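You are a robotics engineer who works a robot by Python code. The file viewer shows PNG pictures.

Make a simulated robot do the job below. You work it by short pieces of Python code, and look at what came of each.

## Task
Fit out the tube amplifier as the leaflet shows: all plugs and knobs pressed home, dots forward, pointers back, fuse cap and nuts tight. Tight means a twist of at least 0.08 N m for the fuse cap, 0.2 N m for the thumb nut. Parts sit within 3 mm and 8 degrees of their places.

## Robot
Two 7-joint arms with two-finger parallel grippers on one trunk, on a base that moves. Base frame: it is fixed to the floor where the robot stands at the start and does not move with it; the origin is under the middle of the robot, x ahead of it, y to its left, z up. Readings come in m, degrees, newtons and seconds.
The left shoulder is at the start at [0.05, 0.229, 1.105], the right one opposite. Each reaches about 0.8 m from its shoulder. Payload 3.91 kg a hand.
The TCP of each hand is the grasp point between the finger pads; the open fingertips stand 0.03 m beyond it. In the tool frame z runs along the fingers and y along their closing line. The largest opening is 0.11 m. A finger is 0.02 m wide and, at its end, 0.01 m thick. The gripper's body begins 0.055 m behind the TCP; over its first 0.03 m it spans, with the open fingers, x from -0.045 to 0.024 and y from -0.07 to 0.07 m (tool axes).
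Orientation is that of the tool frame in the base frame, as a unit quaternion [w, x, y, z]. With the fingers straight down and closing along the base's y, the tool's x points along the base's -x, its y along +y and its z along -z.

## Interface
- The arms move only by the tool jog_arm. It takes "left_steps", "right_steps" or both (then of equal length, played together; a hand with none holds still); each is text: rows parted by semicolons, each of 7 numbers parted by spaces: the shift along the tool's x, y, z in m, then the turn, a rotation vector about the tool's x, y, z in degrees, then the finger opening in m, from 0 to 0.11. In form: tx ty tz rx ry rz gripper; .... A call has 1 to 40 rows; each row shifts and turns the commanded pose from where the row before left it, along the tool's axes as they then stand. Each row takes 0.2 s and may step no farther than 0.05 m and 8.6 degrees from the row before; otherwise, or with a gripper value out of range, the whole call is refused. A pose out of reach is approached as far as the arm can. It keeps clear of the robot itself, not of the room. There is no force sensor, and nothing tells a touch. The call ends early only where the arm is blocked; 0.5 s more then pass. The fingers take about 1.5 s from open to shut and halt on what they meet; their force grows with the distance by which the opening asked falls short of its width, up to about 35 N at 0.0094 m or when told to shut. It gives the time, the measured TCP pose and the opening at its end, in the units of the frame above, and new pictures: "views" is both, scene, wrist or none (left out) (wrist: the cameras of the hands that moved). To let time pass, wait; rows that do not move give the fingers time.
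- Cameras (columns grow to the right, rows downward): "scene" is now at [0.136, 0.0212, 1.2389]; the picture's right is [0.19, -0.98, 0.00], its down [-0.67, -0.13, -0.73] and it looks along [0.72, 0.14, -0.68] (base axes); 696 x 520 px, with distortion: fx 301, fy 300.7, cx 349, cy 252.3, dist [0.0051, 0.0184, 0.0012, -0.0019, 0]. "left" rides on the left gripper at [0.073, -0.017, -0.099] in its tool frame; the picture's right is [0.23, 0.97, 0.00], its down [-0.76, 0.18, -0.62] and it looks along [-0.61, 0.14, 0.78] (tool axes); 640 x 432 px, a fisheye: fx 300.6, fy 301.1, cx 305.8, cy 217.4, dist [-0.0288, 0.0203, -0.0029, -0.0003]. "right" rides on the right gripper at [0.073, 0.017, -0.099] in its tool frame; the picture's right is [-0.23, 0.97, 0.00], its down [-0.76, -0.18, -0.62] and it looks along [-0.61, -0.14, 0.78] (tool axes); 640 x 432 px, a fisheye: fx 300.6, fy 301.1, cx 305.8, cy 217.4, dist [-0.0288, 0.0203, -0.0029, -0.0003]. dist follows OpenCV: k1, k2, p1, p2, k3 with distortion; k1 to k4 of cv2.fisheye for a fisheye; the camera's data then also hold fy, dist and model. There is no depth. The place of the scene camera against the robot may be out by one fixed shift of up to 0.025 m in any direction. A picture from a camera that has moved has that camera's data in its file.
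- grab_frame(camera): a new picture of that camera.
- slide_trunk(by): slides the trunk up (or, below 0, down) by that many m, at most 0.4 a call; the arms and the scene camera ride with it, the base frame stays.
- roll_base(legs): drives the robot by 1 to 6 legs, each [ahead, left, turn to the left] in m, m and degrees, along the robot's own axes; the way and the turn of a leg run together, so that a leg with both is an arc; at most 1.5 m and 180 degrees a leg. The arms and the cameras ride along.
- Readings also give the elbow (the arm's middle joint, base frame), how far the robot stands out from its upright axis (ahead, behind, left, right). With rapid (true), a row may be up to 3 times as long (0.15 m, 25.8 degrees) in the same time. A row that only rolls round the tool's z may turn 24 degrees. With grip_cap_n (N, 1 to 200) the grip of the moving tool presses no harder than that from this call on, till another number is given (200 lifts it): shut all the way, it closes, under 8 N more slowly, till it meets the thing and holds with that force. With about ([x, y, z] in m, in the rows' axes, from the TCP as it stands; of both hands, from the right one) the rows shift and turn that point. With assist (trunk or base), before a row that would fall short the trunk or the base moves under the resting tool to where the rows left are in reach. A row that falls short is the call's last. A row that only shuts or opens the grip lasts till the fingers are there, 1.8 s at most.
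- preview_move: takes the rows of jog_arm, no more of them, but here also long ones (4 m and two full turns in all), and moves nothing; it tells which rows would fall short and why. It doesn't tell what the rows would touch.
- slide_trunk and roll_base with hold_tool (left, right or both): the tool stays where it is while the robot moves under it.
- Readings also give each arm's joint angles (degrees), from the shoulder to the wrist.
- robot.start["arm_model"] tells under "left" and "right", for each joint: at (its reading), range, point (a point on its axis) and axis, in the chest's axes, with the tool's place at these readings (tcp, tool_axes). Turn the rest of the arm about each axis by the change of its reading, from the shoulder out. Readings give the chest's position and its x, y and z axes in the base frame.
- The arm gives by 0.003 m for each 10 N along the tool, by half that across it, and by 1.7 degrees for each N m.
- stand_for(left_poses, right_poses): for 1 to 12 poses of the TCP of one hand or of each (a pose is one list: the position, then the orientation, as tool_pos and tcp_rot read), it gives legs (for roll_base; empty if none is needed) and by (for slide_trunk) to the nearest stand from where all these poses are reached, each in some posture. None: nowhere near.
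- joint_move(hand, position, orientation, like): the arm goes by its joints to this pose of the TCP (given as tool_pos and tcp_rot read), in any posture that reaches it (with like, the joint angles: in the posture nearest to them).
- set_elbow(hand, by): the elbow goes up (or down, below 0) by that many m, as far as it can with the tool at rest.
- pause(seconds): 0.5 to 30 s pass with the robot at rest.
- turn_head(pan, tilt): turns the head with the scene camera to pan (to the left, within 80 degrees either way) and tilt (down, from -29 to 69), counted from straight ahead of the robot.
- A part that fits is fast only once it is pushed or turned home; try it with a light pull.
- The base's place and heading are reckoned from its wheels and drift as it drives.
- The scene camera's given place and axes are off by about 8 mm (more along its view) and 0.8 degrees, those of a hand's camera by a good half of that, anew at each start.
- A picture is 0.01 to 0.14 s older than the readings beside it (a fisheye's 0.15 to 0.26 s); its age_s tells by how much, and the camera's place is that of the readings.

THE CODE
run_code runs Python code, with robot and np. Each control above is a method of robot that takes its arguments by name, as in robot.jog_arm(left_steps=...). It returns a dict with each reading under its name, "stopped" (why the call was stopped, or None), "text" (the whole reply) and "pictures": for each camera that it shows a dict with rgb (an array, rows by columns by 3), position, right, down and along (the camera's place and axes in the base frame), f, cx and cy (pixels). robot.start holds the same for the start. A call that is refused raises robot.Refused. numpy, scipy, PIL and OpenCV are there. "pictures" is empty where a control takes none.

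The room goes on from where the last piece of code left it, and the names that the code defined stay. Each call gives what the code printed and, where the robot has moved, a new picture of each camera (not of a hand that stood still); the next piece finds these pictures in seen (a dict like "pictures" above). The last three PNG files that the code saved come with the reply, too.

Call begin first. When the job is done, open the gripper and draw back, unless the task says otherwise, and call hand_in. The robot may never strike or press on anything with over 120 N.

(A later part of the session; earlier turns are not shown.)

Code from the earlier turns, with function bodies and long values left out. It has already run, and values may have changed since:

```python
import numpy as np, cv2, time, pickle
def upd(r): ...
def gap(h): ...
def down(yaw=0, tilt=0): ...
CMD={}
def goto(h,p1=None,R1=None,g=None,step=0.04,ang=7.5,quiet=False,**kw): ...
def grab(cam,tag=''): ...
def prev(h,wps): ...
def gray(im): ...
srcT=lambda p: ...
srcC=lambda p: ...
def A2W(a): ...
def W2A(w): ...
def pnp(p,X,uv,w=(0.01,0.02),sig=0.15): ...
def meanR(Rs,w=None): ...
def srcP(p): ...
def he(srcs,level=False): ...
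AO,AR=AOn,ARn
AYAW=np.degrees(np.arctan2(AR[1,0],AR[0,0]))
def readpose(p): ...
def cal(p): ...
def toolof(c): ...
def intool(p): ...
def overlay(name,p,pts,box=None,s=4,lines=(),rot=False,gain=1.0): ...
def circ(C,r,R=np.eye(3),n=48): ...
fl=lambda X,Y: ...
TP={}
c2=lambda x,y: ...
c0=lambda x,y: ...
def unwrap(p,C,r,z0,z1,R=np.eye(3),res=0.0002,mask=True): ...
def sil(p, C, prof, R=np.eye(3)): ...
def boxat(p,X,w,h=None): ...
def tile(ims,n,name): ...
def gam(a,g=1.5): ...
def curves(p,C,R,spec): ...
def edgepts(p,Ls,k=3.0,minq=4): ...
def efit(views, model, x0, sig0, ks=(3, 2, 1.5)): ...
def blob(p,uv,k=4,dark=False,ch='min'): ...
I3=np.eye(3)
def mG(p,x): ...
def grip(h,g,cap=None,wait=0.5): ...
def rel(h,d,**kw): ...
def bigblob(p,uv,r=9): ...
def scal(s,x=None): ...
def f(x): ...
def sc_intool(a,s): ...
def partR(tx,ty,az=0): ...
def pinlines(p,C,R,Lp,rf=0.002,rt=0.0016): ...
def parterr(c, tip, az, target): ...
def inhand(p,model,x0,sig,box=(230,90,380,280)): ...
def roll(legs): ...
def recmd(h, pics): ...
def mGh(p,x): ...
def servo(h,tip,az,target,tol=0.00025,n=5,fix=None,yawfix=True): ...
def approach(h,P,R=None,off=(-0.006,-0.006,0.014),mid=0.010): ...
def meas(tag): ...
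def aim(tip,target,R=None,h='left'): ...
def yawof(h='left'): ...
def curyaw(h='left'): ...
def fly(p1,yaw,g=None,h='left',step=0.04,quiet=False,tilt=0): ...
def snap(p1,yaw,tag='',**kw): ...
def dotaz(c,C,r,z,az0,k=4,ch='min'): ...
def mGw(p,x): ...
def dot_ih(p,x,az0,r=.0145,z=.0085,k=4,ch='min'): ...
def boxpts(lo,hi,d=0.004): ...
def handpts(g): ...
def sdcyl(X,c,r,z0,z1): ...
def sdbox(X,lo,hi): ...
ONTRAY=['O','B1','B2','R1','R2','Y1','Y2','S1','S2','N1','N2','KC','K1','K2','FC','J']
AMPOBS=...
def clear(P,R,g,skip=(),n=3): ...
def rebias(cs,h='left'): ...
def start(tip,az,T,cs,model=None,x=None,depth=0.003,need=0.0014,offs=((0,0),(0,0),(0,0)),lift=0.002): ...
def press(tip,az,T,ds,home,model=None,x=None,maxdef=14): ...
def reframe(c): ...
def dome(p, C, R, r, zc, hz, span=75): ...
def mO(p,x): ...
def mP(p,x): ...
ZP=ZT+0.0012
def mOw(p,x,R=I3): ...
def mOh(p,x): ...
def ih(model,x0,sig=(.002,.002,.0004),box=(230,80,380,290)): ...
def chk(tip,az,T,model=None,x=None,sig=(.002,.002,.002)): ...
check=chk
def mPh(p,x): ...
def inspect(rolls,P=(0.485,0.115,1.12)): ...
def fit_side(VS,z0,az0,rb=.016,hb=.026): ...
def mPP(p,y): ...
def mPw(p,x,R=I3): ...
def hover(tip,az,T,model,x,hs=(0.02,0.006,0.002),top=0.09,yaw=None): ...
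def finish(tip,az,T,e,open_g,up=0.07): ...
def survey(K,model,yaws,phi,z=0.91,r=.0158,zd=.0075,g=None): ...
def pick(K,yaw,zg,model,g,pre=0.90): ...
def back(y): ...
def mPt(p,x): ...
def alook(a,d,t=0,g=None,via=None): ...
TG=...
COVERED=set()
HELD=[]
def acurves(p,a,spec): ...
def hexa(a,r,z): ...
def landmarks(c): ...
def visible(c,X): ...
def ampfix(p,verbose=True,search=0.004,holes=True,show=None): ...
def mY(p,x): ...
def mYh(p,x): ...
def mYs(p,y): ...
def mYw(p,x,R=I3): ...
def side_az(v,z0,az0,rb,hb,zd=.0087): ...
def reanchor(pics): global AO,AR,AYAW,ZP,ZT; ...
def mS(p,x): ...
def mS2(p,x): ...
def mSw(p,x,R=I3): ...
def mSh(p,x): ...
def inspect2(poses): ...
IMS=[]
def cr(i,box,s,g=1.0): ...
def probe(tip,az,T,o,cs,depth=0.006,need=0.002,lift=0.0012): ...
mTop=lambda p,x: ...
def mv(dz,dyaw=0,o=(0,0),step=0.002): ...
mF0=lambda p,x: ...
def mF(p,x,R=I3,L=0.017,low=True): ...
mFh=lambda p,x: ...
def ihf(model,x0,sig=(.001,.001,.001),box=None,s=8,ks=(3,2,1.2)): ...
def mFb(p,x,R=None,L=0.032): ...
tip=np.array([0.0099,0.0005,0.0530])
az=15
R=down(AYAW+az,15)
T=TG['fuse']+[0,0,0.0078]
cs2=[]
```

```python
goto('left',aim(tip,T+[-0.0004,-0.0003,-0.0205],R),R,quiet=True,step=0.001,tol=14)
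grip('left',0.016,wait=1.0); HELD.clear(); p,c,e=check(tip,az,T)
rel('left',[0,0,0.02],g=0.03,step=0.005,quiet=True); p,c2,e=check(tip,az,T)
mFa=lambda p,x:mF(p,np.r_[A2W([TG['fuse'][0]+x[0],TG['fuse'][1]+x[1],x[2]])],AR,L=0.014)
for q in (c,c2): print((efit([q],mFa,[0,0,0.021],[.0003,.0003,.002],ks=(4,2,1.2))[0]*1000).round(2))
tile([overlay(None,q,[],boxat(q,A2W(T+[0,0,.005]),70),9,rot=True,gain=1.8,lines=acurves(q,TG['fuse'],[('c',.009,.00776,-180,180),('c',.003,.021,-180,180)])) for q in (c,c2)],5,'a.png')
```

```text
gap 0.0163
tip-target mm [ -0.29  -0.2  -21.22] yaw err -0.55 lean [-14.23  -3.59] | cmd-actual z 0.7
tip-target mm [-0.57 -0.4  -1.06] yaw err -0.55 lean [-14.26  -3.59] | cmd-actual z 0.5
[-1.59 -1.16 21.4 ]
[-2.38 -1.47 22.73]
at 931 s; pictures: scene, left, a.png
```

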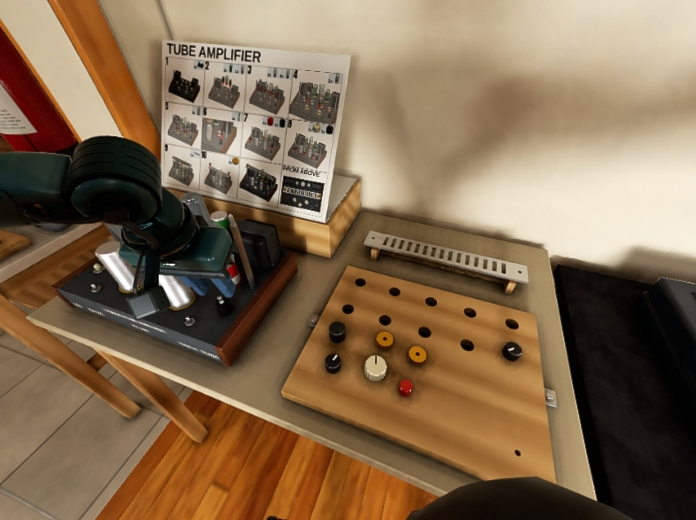

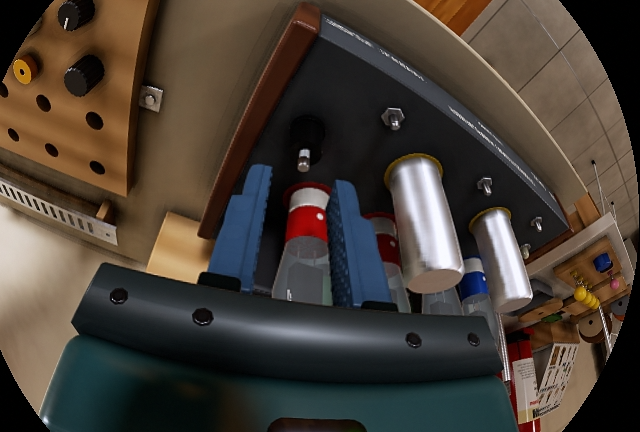

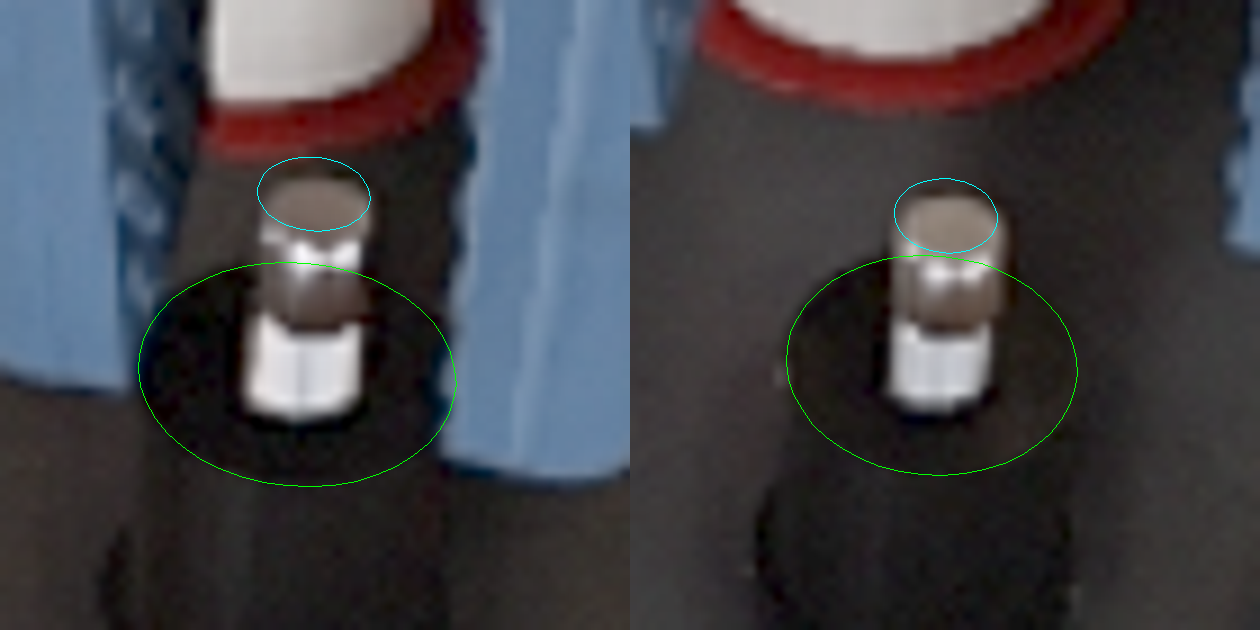

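```python
def fusez(q):
    m=lambda p,x:mF(p,A2W([TG['fuse'][0]+x[0]*np.sin(np.radians(-az)),TG['fuse'][1]+x[0]*np.cos(np.radians(az)),x[1]]),AR,L=0.0135)
    return (efit([q],m,[0,0.0198],[.0005,.002],ks=(3,2,1.2))[0]*1000).round(2)
print(fusez(c),fusez(c2))
grip('left',0.0,cap=15,wait=1.2)
ft=np.array([0.0,0.0025,0.030]); Tt=TG['fuse']+[0,0,0.0198]; Rp=down(AYAW+az,8)
print(clear(aim(ft,Tt,Rp),Rp,0.0,n=3))
for hh in (0.004,0.0,-0.002,-0.0045,-0.006):
    goto('left',aim(ft,Tt+[0,0,hh],Rp),Rp,quiet=True,step=0.0015 if hh<0.003 else 0.006,tol=14); p,c,e=check(ft,az,Tt)
    if e[2]-hh>0.0048: break
goto('left',aim(ft,Tt+[0,0,0.02],Rp),Rp,quiet=True,step=0.005,tol=14); grip('left',0.03,wait=0.8); p,c3,e=check(ft,az,Tt); print(fusez(c3))
tile([overlay(None,q,[],boxat(q,A2W(T+[0,0,.005]),70),9,rot=True,gain=1.8,lines=acurves(q,TG['fuse'],[('c',.009,.00776,-180,180),('c',.003,.0198,-180,180)])) for q in (c2,c,c3)],5,'a.png')
```

```text
[-0.42 19.76] [-0.4  19.85]
gap 0.0
[(np.float64(10.4), 'finger', 'fuseh'), (np.float64(16.2), 'body', 'postR'), (np.float64(18.8), 'body', 'r2')]
tip-target mm [ 0.51 -0.03  2.88] yaw err -0.27 lean [-7.35 -2.02] | cmd-actual z 1.1
tip-target mm [ 0.55 -0.06 -0.3 ] yaw err -0.28 lean [-7.34 -1.99] | cmd-actual z 0.3
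tip-target mm [ 0.19 -0.26 -0.43] yaw err -0.24 lean [-7.5  -2.05] | cmd-actual z -1.6
tip-target mm [ 0.79  0.1  -0.91] yaw err -0.23 lean [-7.69 -2.18] | cmd-actual z -3.6
tip-target mm [ 0.49 -0.13 -0.72] yaw err -0.26 lean [-7.74 -2.21] | cmd-actual z -5.3
gap 0.03
tip-target mm [ 0.59 -0.41 20.19] yaw err -0.22 lean [-7.44 -1.9 ] | cmd-actual z -0.2
[-0.27 19.95]
at 943 s; pictures: scene, left, a.png
```

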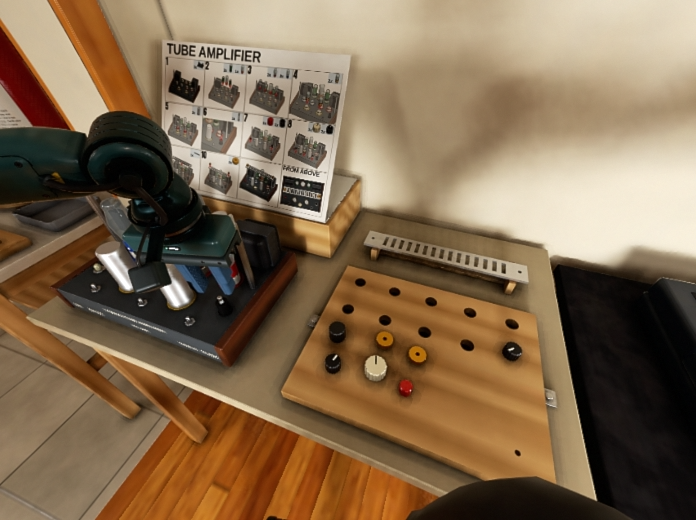

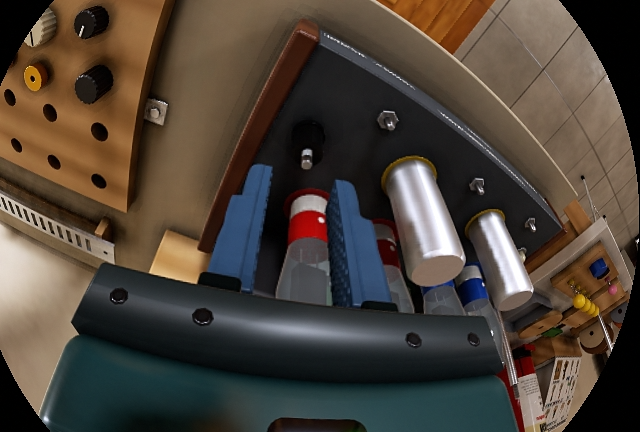

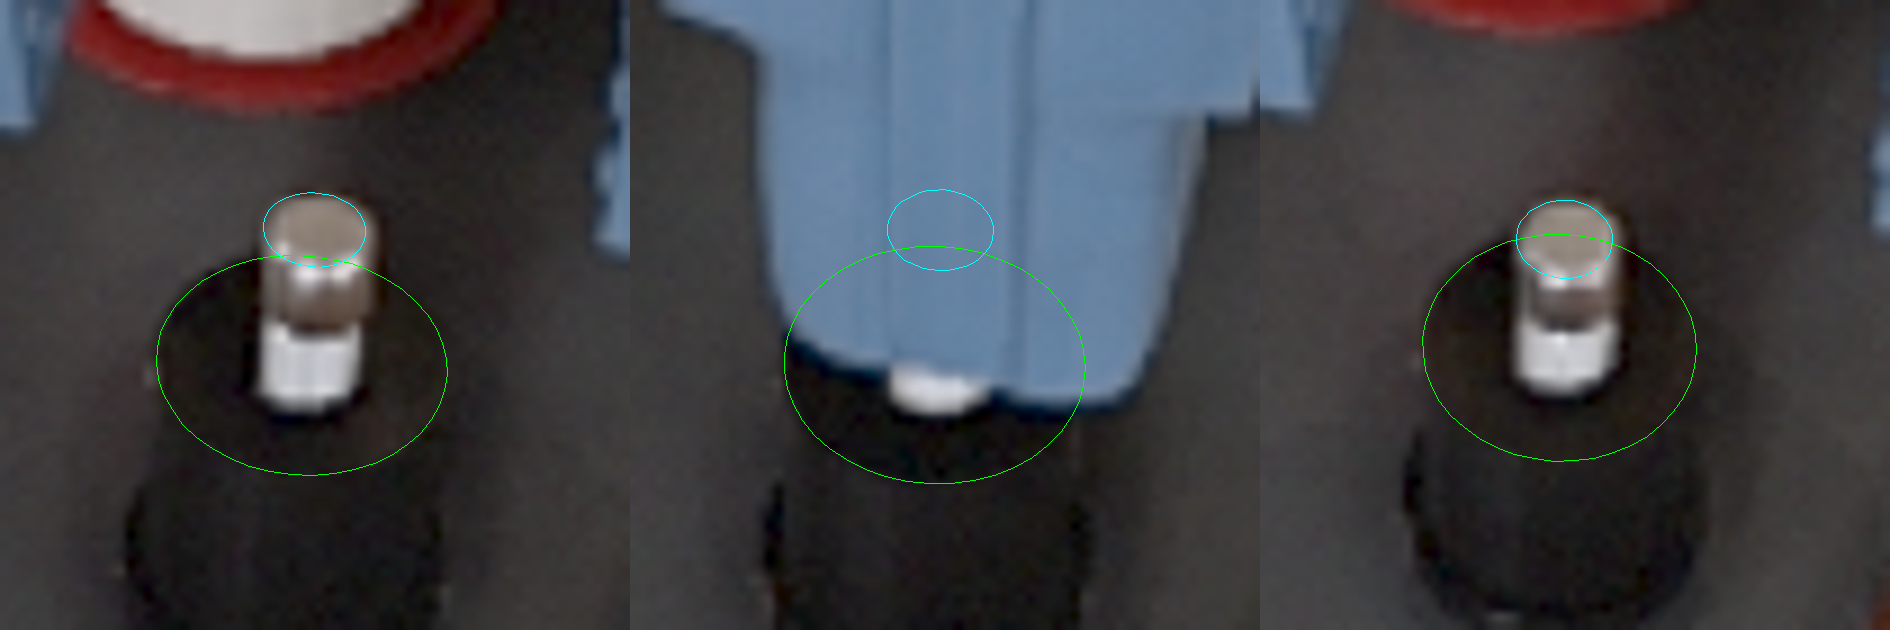

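```python
gp=np.array([0.002,0.0002,0.023]); Tt=TG['fuse']+[0,0,0.0199]; IMS.clear()
goto('left',aim(gp,Tt+[0,0,0.004],R),R,g=0.014,quiet=True,step=0.005); p,c,e=check(gp,az,Tt); rebias([c])
goto('left',aim(gp,Tt,R),R,quiet=True,step=0.002); p,x=ihf(mFh,gp,sig=(.0003,.001,.0003))
if abs(x[1]-0.0002)>0.0005:
    rel('left',R@np.array([0,x[1]-0.0002,0]),quiet=True,step=0.002); p,x=ihf(mFh,[x[0],0.0002,x[2]],sig=(.0003,.001,.0003))
grip('left',0.0,cap=15,wait=1.3); p,c,e=check(gp,az,Tt); cs2=[c]; z=e[2]; off=(CMD['left'][0][2]-toolof(c)[0][2])
for dz in (0.0012,):
    rel('left',[0,0,dz-off],quiet=True,step=0.001); p,c,e2=check(gp,az,Tt); cs2.append(c); print('moved %.2f'%((e2[2]-z)*1000))
tile([overlay(None,c,[],(275,135,335,215),7,rot=True,gain=1.8,lines=acurves(c,TG['fuse'],[('c',.009,.00776,-180,180)])) for c in cs2],5,'a.png')
```

```text
tip-target mm [0.08 0.21 3.65] yaw err -0.59 lean [-14.11  -3.53] | cmd-actual z 0.3
rebias [ 0.22  0.3  -0.33]
in hand [ 2.16 -0.4  22.9 ] 0.2 gap 0.0141
in hand [ 2.24  0.43 22.69] 0.25 gap 0.0141
gap 0.0052
tip-target mm [ 0.01 -0.59  0.2 ] yaw err -0.67 lean [-14.05  -3.6 ] | cmd-actual z -0.2
tip-target mm [-0.02 -0.61  0.26] yaw err -0.67 lean [-14.04  -3.58] | cmd-actual z 1.1
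moved 0.07
at 951 s; pictures: scene, left, a.png
```

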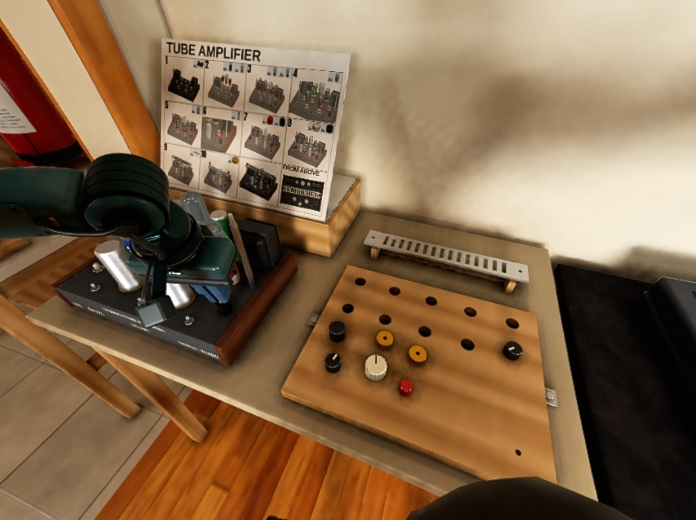

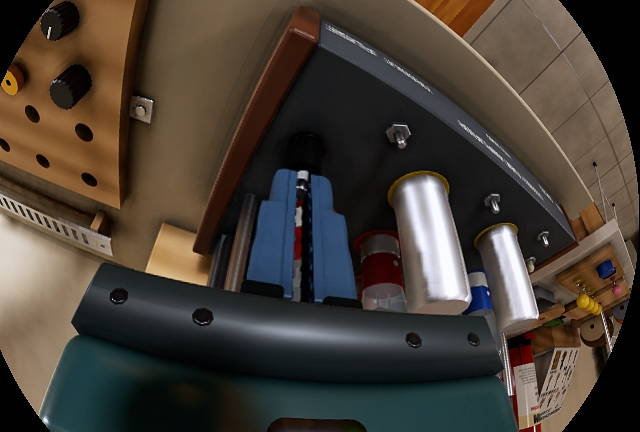

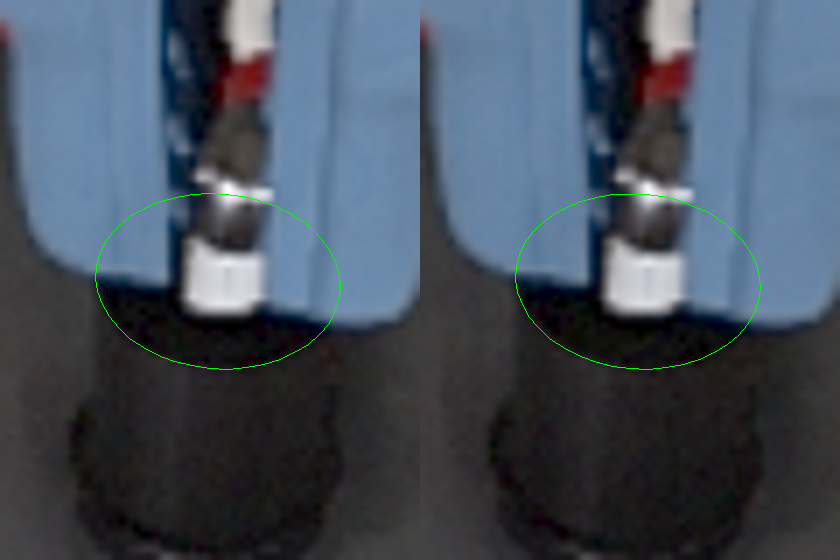

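```python
rel('left',[0,0,0.0007],quiet=True,step=0.001); p,c,e2=check(gp,az,Tt); cs2.append(c); print('moved %.2f'%((e2[2]-z)*1000))
tile([overlay(None,c,[],(275,135,335,215),7,rot=True,gain=1.8,lines=acurves(c,TG['fuse'],[('c',.009,.00776,-180,180)])) for c in cs2],5,'a.png')
```

```text
tip-target mm [-0.05 -0.69  1.25] yaw err -0.66 lean [-14.05  -3.57] | cmd-actual z 0.8
moved 1.05
at 952 s; pictures: scene, a.png
```

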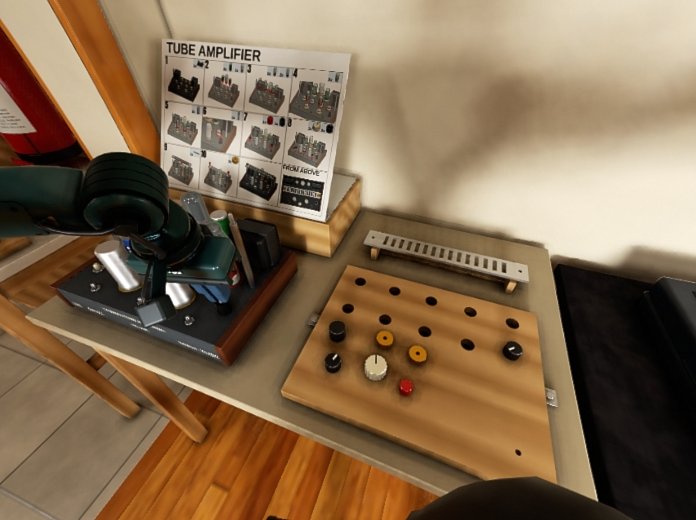

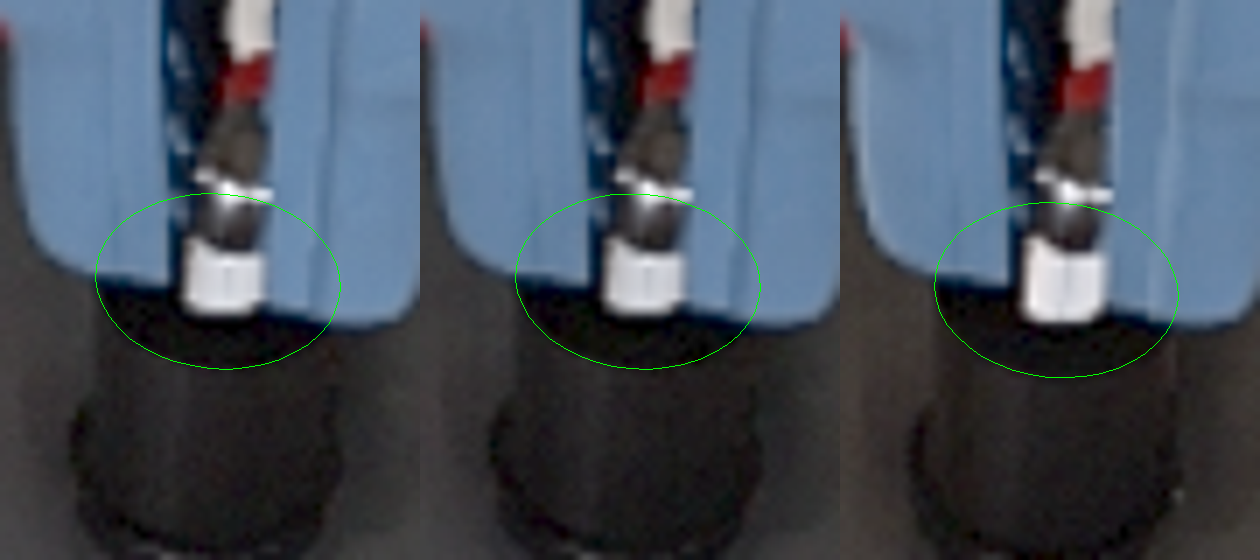

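```python
rel('left',[0,0,0.010],quiet=True,step=0.002); upd(robot.pause(seconds=0.5)); rel('left',[0,0,-0.008],quiet=True,step=0.002); p,c,e2=check(gp,az,Tt)
grip('left',0.02,wait=1.0); rel('left',[0,0,0.012],g=0.03,quiet=True,step=0.004); p,c4,e2=check(gp,az,Tt); print('settled',fusez(c4))
```

```text
tip-target mm [-0.26 -0.71  4.19] yaw err -0.60 lean [-13.97  -3.8 ] | cmd-actual z -0.1
gap 0.02
tip-target mm [-0.14 -0.77 16.33] yaw err -0.55 lean [-14.07  -3.76] | cmd-actual z -0.2
settled [ 0.15 20.18]
at 959 s; pictures: scene, left
```

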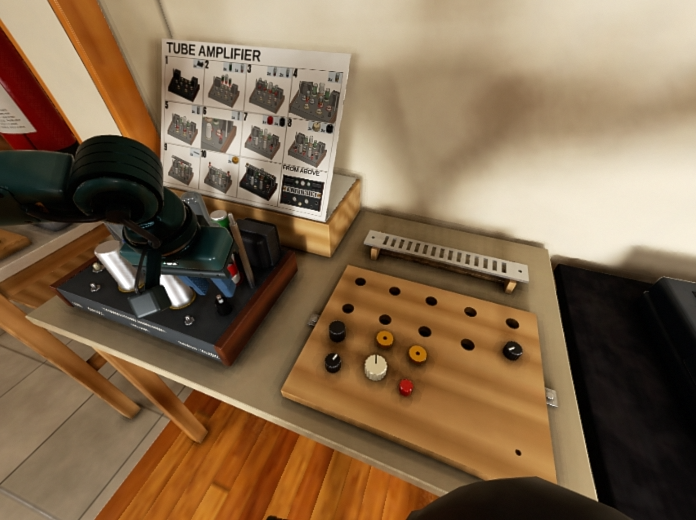

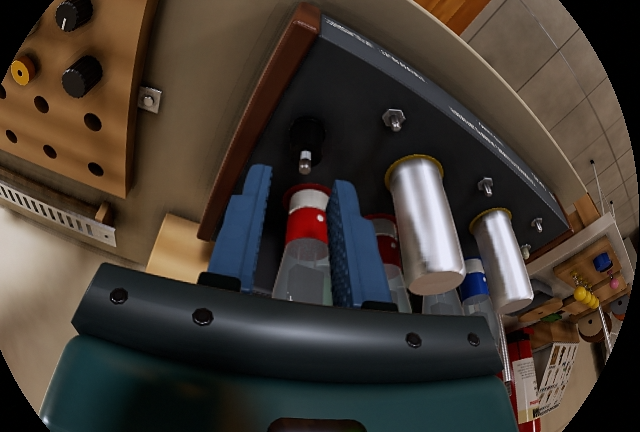

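```python
grip('left',0.0,cap=15,wait=1.2)
for hh in (0.004,-0.002,-0.0065):
    goto('left',aim(ft,Tt+[0,0,hh],Rp),Rp,quiet=True,step=0.0015 if hh<0.003 else 0.006,tol=14); p,c,e=check(ft,az,Tt)
goto('left',aim(ft,Tt+[0,0,0.016],Rp),Rp,quiet=True,step=0.005,tol=14); grip('left',0.03,wait=0.8); p,c3,e=check(ft,az,Tt); print(fusez(c3))
AMPOBS['fuseh']=((-.06,-.136),[(.011,-.02,.008),(.0035,0,.02)]); COVERED.discard('fuse')
rel('left',[-0.02,0,0.10],quiet=True,step=0.02)
fly([0.55,0.15,0.97],0,g=0.06,quiet=True)
VT=[snap([0.59,0.06,0.90],0,quiet=True),snap([0.60,0.07,0.85],30,quiet=True)]
R_=down(10,35); goto('left',np.array([0.585,0.06,0.80])-R_@[0,0,0.03],R_,g=0.11,quiet=True,step=0.02); upd(robot.pause(seconds=0.6)); VT.append(cal(grab('left')))
tile([overlay(None,c,[],boxat(c,[0.59,0.06,0.77],330,200),3,rot=True,gain=1.6) for c in VT],2,'a.png')
```

```text
gap 0.0001
tip-target mm [-0.59  0.23  3.72] yaw err -0.17 lean [-7.74 -1.99] | cmd-actual z 0.3
tip-target mm [-0.22 -0.75 -0.6 ] yaw err -0.15 lean [-7.84 -2.08] | cmd-actual z -1.4
tip-target mm [ 0.15 -1.69 -0.5 ] yaw err -0.18 lean [-8.03 -2.14] | cmd-actual z -6.0
gap 0.03
tip-target mm [-0.7  -1.39 16.61] yaw err -0.16 lean [-7.72 -1.94] | cmd-actual z -0.6
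[ 0.34 20.3 ]
at 978 s; pictures: scene, left, a.png
```

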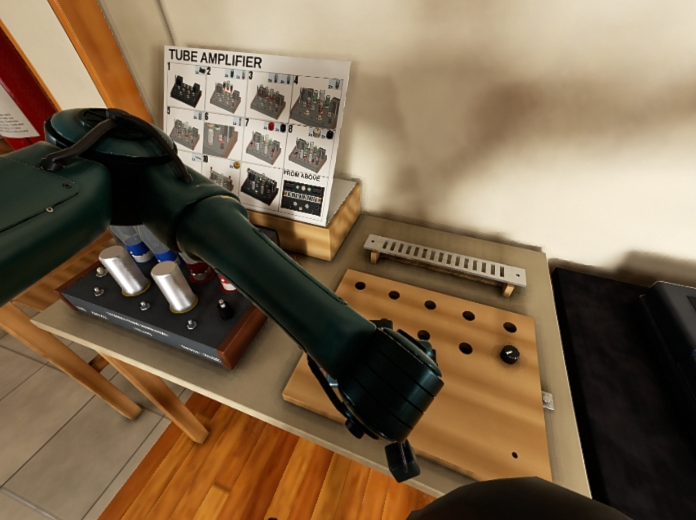

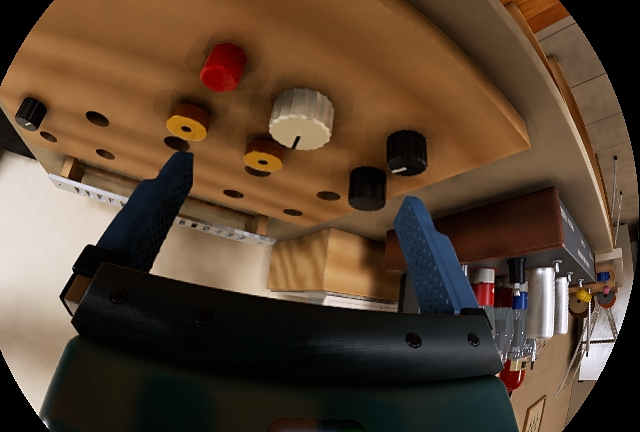

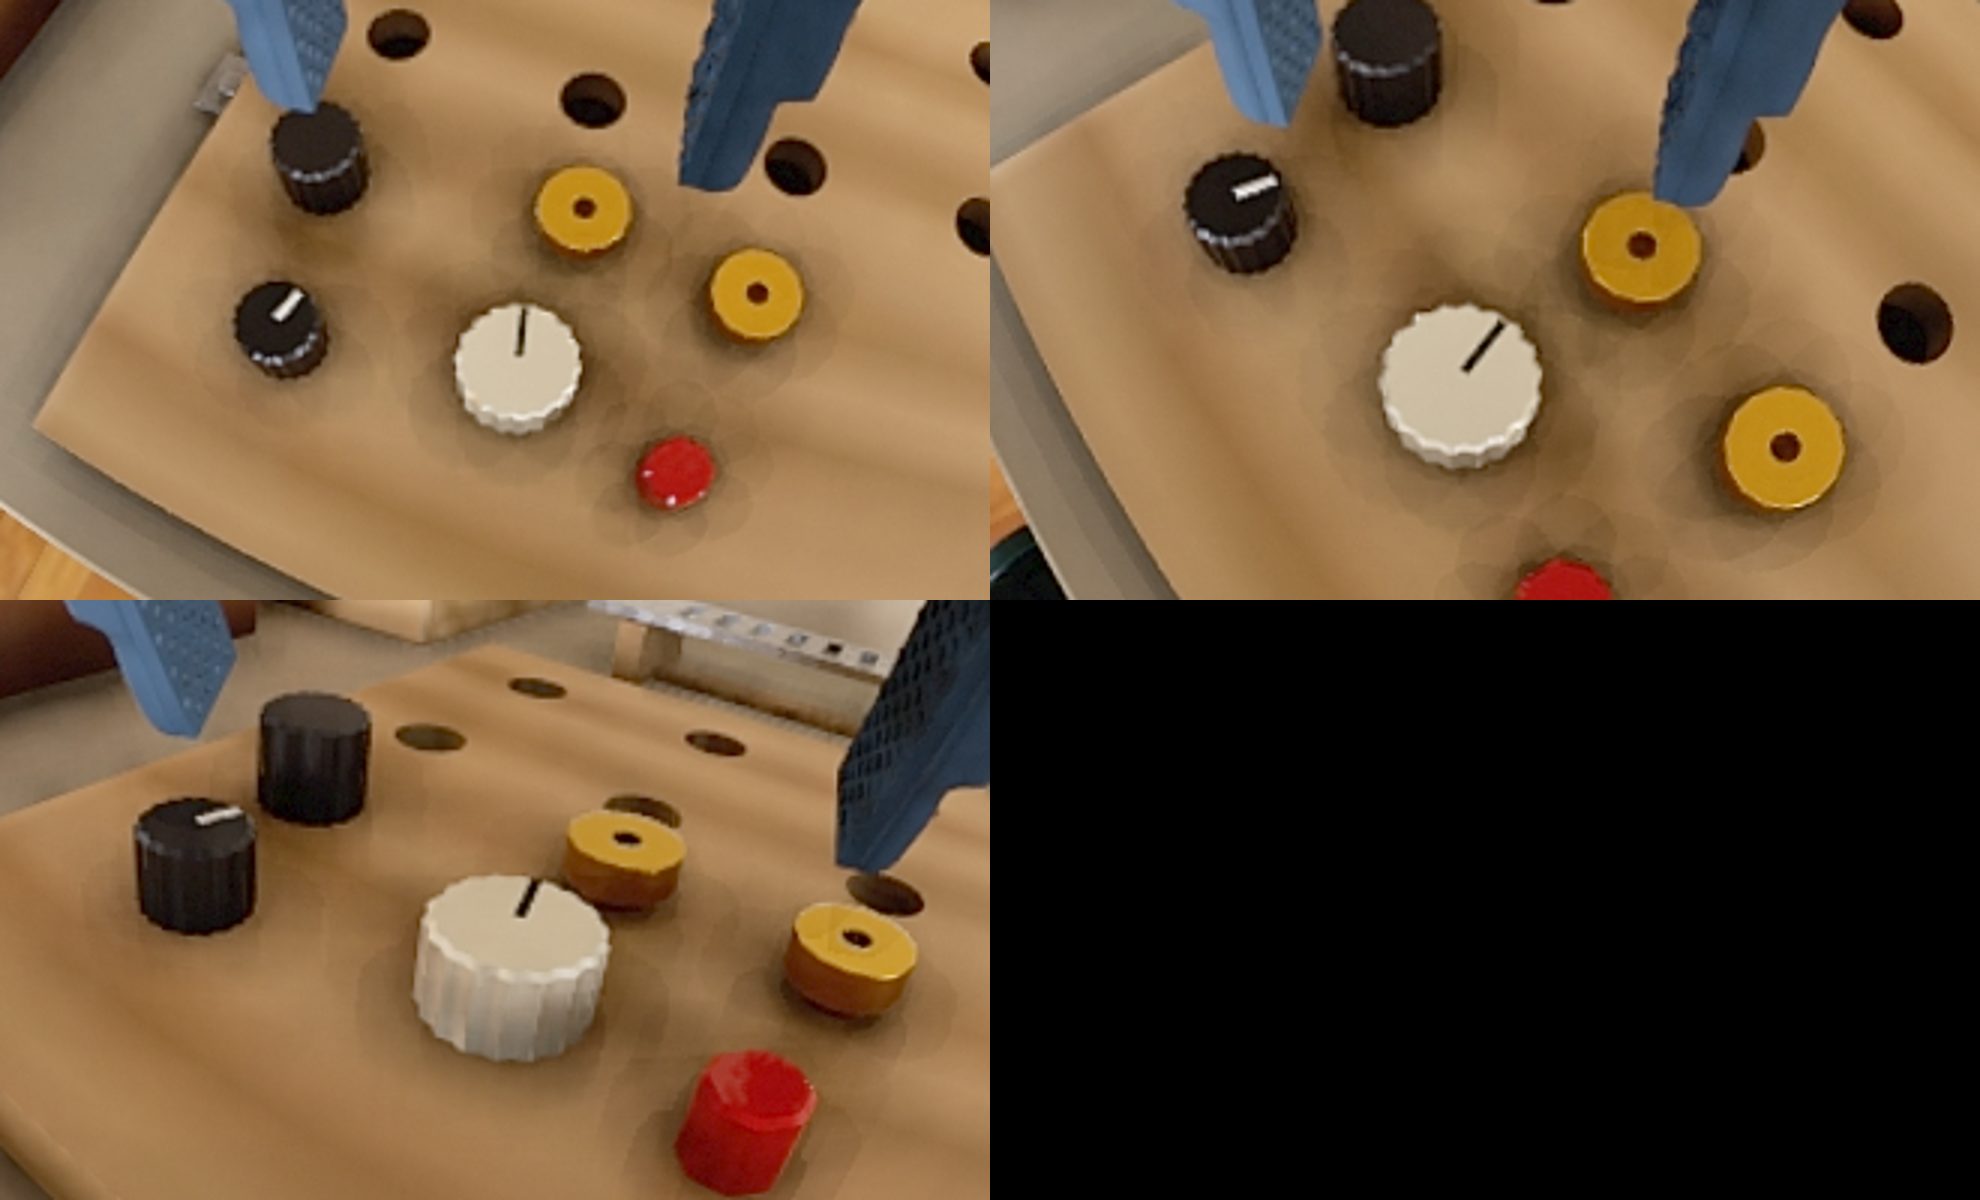

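```python
def mcyl(rt,rb,H,hs=0.0):
    def m(p,x,R=I3):
        return curves(p,x[:3],R,[('c',rt,H,90,270),('s',rb,hs+0.002,rb,H-0.003),('c',rb,hs,-70,70)])
    return m
DIM={}
for k,r,H,hs in (('J',.0092,.0175,0),('FC',.0125,.022,0),('KC',.017,.018,0),('K1',.0115,.018,0),('N1',.0135,.016,.006),('N2',.0135,.016,.006)):
    def m(p,x): return curves(p,x[:3],I3,[('c',x[3],x[5],90,270),('s',x[4],hs+0.002,x[4],x[5]-0.003),('c',x[4],hs,-70,70)])
    xx,inf=efit(VT,m,[TP[k][0],TP[k][1],ZP,r-.0005,r,H],[.003,.003,.0005,.001,.001,.002],ks=(4,2.5,1.5)); DIM[k]=xx
    print(k,(xx*1000).round(2),inf['med'])
L=lambda c:sum([mcyl(DIM[k][3],DIM[k][4],DIM[k][5],.006*(k[0]=='N'))(c,DIM[k]) for k in DIM],[])
tile([overlay(None,c,[],boxat(c,[0.585,0.055,0.77],330,200),3,rot=True,gain=1.6,lines=L(c)) for c in VT[1:]],2,'a.png')
gp=np.array([0.002,0.0002,0.025])
for t in (15,20,25,30):
    row=[]
    for d in range(-15,46,10):
        R=down(AYAW+d,t); P=A2W(TG['lamp']+[0,0,-0.002])-R@gp; cl=clear(P,R,0.03,skip=['lamp'],n=3); cl=[q for q in cl if q[2]!='chassis'][0]; row.append('%d:%.0f%s'%(d,cl[0],cl[2]))
    print(t,row)
for d in (0,10,20):
    R=down(AYAW+d,22); prev('left',[([0.55,0.15,1.0],down(20,15)),(A2W(TG['lamp']+[0,0,0.15])-R@gp,R),(A2W(TG['lamp']+[0,0,-0.01])-R@gp,R)])
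```

```text
J [551.78   4.54 759.87   8.39   8.48  15.25] 0.36
FC [619.63 117.85 760.83  12.34  13.21  23.31] 0.25
KC [571.58  49.13 761.26  15.79  15.69  16.7 ] 0.41
K1 [567.24 112.9  760.79  11.09  11.8   17.2 ] 0.25
N1 [619.41  40.68 758.09  13.15  12.58  16.87] 0.41
N2 [603.55 -10.33 759.15  12.53  12.49  15.77] 0.43
15 ['-15:13yL', '-5:10yL', '5:6yL', '15:2yL', '25:-1b1', '35:-11b1', '45:-14b1']
20 ['-15:15yL', '-5:10yL', '5:6yL', '15:0yL', '25:-2yL', '35:-3b1', '45:-14b1']
25 ['-15:17yL', '-5:12yL', '5:6yL', '15:1yL', '25:-4yL', '35:-7yL', '45:-7yL']
30 ['-15:20yL', '-5:13yL', '5:6yL', '15:0yL', '25:-6yL', '35:-10yL', '45:-12yL']
left hand would fall short: row 3, 4 (row 3: joint 7 at its end (1 is at the shoulder); short by 0.062 m and 5.0 degrees; another posture of the arm reaches the last pose; with assist the robot looks for a place from which the rows are in reach)
left hand would fall short: row 3, 4 (row 3: joint 7 at its end (1 is at the shoulder); short by 0.018 m and 1.0 degrees; another posture of the arm reaches the last pose; with assist the robot looks for a place from which the rows are in reach)
every row is in reach
at 978 s; pictures: scene, a.png
```

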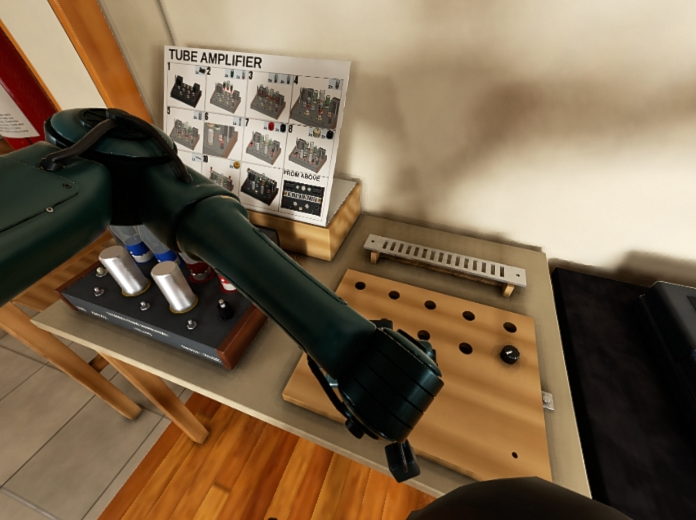

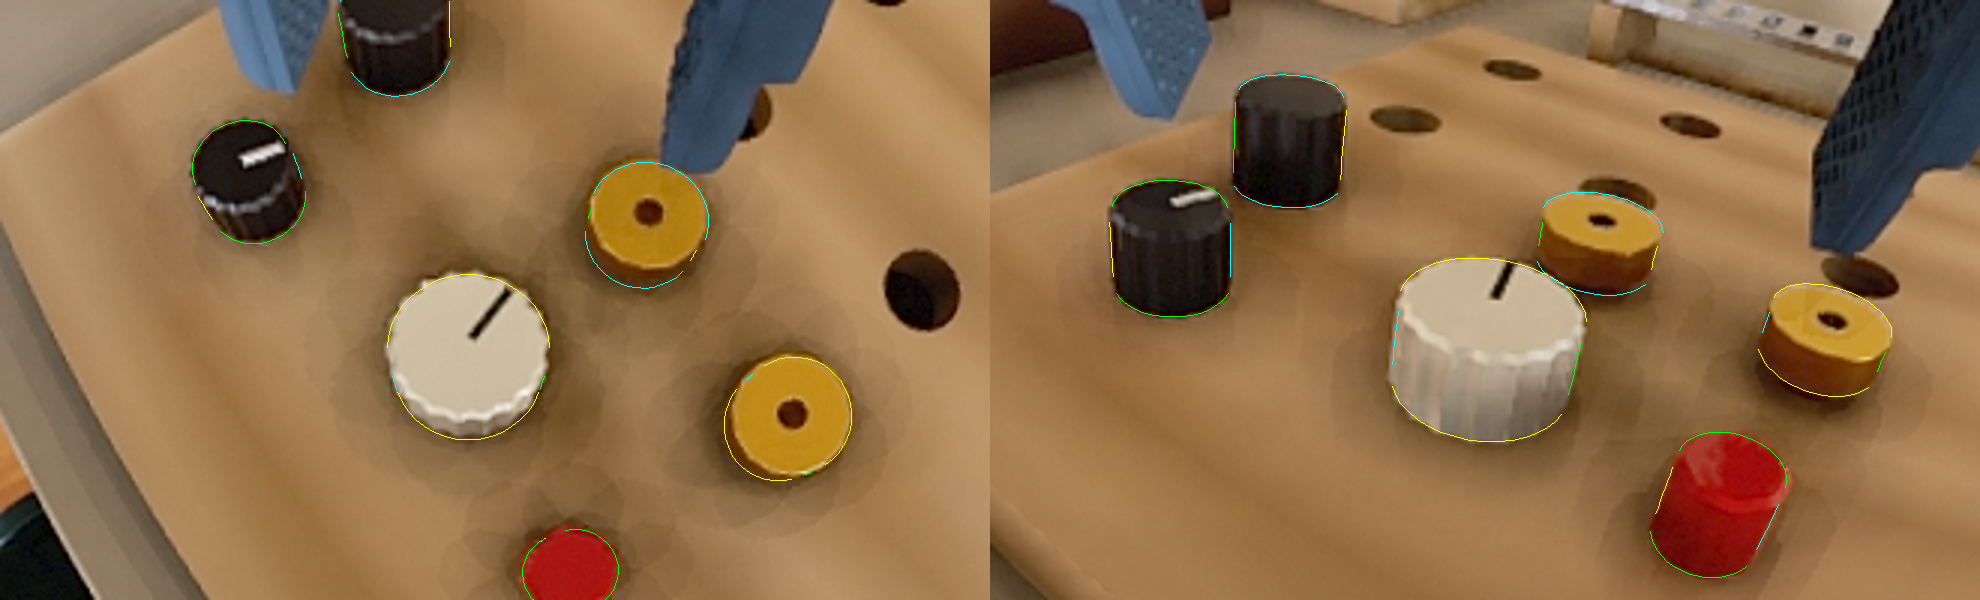

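```python
for t in (0,10,15,20,25):
    row=[]
    for d in range(-100,0,10):
        R=down(AYAW+d,t); P=A2W(TG['lamp']+[0,0,-0.004])-R@gp; cl=clear(P,R,0.028,skip=['lamp'],n=3); cl=[q for q in cl if q[2]!='chassis'][0]; row.append('%d:%.0f%s'%(d,cl[0],cl[2]))
    print(t,row)
for d in (-20,-30,-40):
    R=down(AYAW+d,20); print(d,end=' ')
    prev('left',[([0.55,0.15,1.0],down(20,0)),([0.55,0.25,1.03],down(120,0)),([0.58,0.35,1.05],down(220,0)),([0.58,0.5,1.05],down(300,0)),(A2W(TG['lamp']+[0,0,0.15])-R@gp,R),(A2W(TG['lamp']+[0,0,-0.01])-R@gp,R)])
```

```text
0 ['-100:-13b1', '-90:-14b1', '-80:-12b1', '-70:-10b1', '-60:-4b1', '-50:-4postL', '-40:-2postL', '-30:-4postL', '-20:-1postL', '-10:-1b1']
10 ['-100:-12b1', '-90:-14b1', '-80:-5postL', '-70:-4postL', '-60:-4postL', '-50:-4postL', '-40:0postL', '-30:8postL', '-20:11yL', '-10:9yL']
15 ['-100:-13b1', '-90:-6b1', '-80:-3postL', '-70:-4postL', '-60:-4postL', '-50:-1postL', '-40:8postL', '-30:15postL', '-20:13yL', '-10:10yL']
20 ['-100:-9b1', '-90:-4postL', '-80:-4postL', '-70:-4postL', '-60:-3postL', '-50:7postL', '-40:16postL', '-30:20yL', '-20:16yL', '-10:11yL']
25 ['-100:-4postL', '-90:-4postL', '-80:-5postL', '-70:-4postL', '-60:5postL', '-50:15postL', '-40:24postL', '-30:24yL', '-20:18yL', '-10:13yL']
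-20 every row is in reach
-30 every row is in reach
-40 every row is in reach
at 978 s; pictures: scene
```

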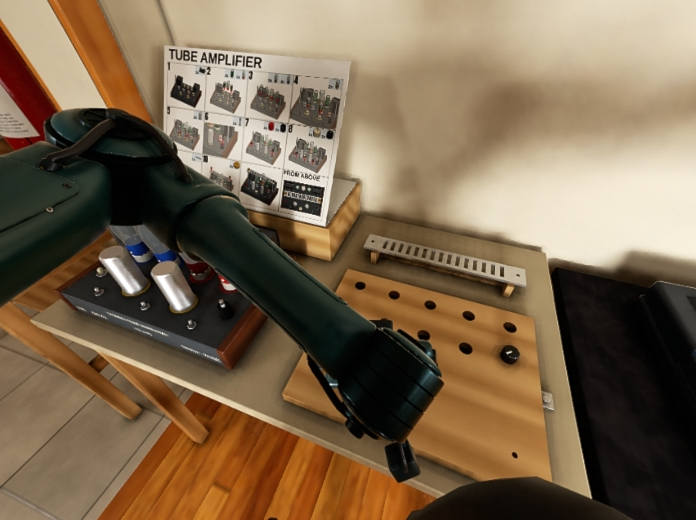

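```python
def tmodel(m,Rf,b0,free=(0,1)):
    # m: model(p,x,R) with x the base centre; b0 nominal base in the tool frame; y: shifts along level forward, tool y, up
    up=Rf[:,2]; ey=np.array([0,1.,0]); ex=np.cross(ey,-up); B=np.c_[ex,ey,up][:,list(free)]
    return (lambda p,y:m(p,b0+B@y,Rf)),B
def iht(m,Rf,b0,free=(0,1),box=(250,120,360,240),s=5,ks=(4,2.5,1.3),p=None):
    if p is None: upd(robot.pause(seconds=0.5)); p=grab('left')
    v=intool(p); mm,B=tmodel(m,Rf,b0,free); y,inf=efit([v],mm,np.zeros(len(free)),[.003]*len(free),ks=ks)
    IMS.append(overlay(None,v,[],box,s,lines=mm(v,y),rot=True,gain=1.6)); b=b0+B@y
    print('in hand',(b*1000).round(2),'shift',(y*1000).round(2),inf['med'],inf['n'],'gap',gap('left')); return p,b
def approach(K,base,yaw,tilt,hg,m,g,gp=np.array([0.002,0.0002,0.025]),**kw):
    R=down(yaw,tilt); P=base+[0,0,hg]-R@gp; print(clear(P,R,g,skip=[K]))
    goto('left',P+[0,0,0.05],R,g=g,quiet=True,step=0.025); goto('left',P,R,quiet=True,step=0.01)
    Rf=R.T.copy(); b0=gp-Rf[:,2]*hg; zs=[]
    for i in range(3):
        upd(robot.pause(seconds=0.5)); p=grab('left'); dz=(readpose(p)[0][2]+CMD['left'][0][2])/2-P[2]
        p,b=iht(m,Rf,b0-Rf[:,2]*dz,p=p,**kw); d=R@(b-b0); d[2]=0
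        if abs((b-b0)[1])<0.0006 and np.linalg.norm(d)<0.0012: break
        rel('left',d,quiet=True,step=0.003)
    return Rf,b
IMS.clear(); mJ=mcyl(.0075,.0085,.0162)
goto('left',[0.55,0.02,0.88],down(0,18),g=0.03,quiet=True,step=0.025)
Rf,b=approach('J',np.r_[DIM['J'][:2],ZP],0,18,0.0105,mJ,0.03)
tile(IMS,3,'a.png')
```

```text
[(np.float64(4.5), 'finger', 'tray'), (np.float64(4.7), 'finger', 'KC'), (np.float64(24.4), 'finger', 'N2')]
in hand [ 3.52  1.44 36.09] shift [-1.98  1.24] 0.29 54 gap 0.03
in hand [ 6.76 -0.28 35.61] shift [ 1.25 -0.48] 0.21 53 gap 0.03
in hand [ 5.17  0.18 35.83] shift [-0.34 -0.02] 0.19 53 gap 0.03
at 984 s; pictures: scene, left, a.png
```

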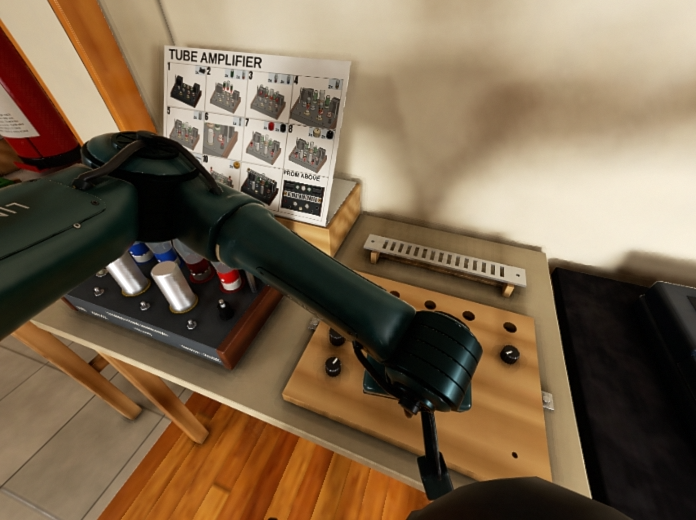

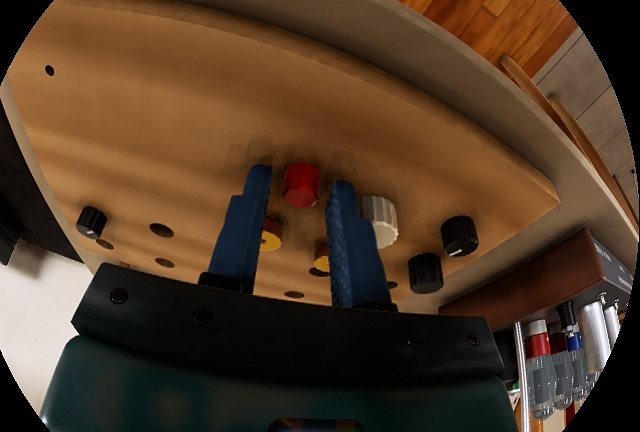

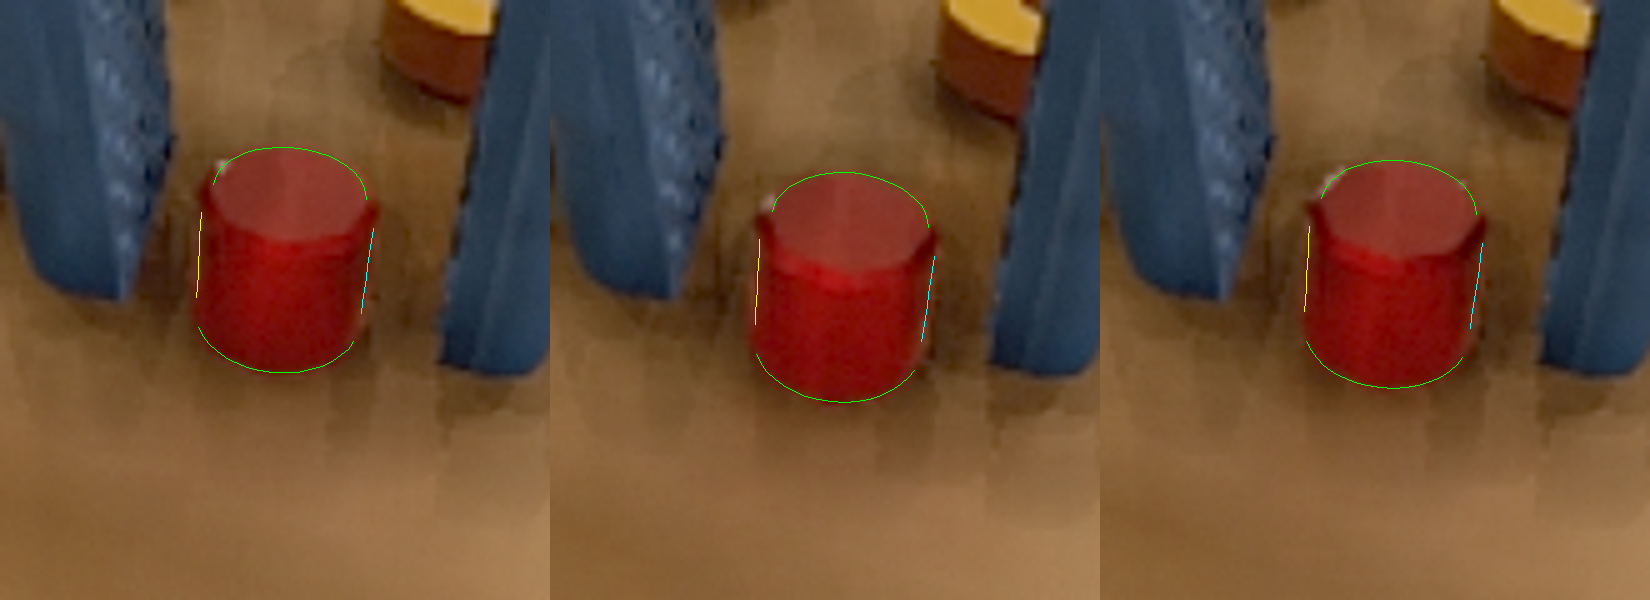

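```python
IMS.clear(); grip('left',0.0,cap=35,wait=1.3); p,b=iht(mJ,Rf,b)
rel('left',[0,0,0.03],step=0.005,quiet=True); p,b=iht(mJ,Rf,b); ONTRAY.remove('J')
rel('left',[0,0,0.2],step=0.03,quiet=True)
fly([0.55,0.15,1.03],20,quiet=True); fly([0.56,0.3,1.05],170,quiet=True); fly([0.58,0.52,1.05],310)
az=-30; R=down(AYAW+az,18); tip=b.copy(); T=TG['lamp']+[0,0,-0.0025]; HELD[:]=[([-.012,-.009,.015],[.014,.009,.04])]
P=aim(tip,T+[0,0,0.15],R); print(P,clear(P,R,0.02))
goto('left',P+[-0.02,0.01,0.02],R,quiet=True,step=0.03); goto('left',aim(tip,T+[0,0,0.10],R),R,quiet=True,step=0.02); cs=[]
for hh in (0.05,0.012):
    P=aim(tip,T+[0,0,hh],R); print(clear(P,R,0.018,n=2)); goto('left',P,R,quiet=True,step=0.012); p,c,e=check(tip,az,T); cs.append(c); print(c['n'],c['rms'],p['q'])
    if hh==0.05: rebias(cs)
p,b2=iht(mJ,Rf,b,p=p)
tile(IMS,3,'a.png')
```

```text
gap 0.0168
in hand [ 5.19 -0.26 35.82] shift [ 0.03 -0.44] 0.29 49 gap 0.0168
in hand [ 5.03 -0.24 35.88] shift [-0.17  0.02] 0.39 50 gap 0.0168
at [0.5795 0.5198 1.0511] yaw 310.0 q [109.8, 85.2, -86.2, 95.7, -85.4, 113.3, 141.6]
[0.6467 0.5713 0.9971] [(np.float64(41.6), 'finger', 'postL'), (np.float64(67.0), 'finger', 'b1'), (np.float64(96.3), 'finger', 'b2')]
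[(np.float64(26.7), 'body', 'postL'), (np.float64(33.3), 'finger', 'postL')]
tip-target mm [-1.56 -0.51 50.89] yaw err 1.36 lean [-15.05   8.99] | cmd-actual z -0.9
230 0.17231009542910425 [89.9, 86.0, -94.7, 79.9, -75.8, 73.2, 132.1]
rebias [-1.42 -0.18  0.91]
[(np.float64(14.4), 'finger', 'lamp'), (np.float64(20.5), 'body', 'postL')]
tip-target mm [ 0.59  0.04 12.17] yaw err 1.38 lean [-14.97   8.96] | cmd-actual z -0.2
205 0.16550388300567143 [85.3, 84.6, -96.8, 78.2, -74.1, 66.8, 130.0]
in hand [ 5.34 -0.08 35.78] shift [0.33 0.16] 0.28 53 gap 0.0168
at 1007 s; pictures: scene, left, a.png
```

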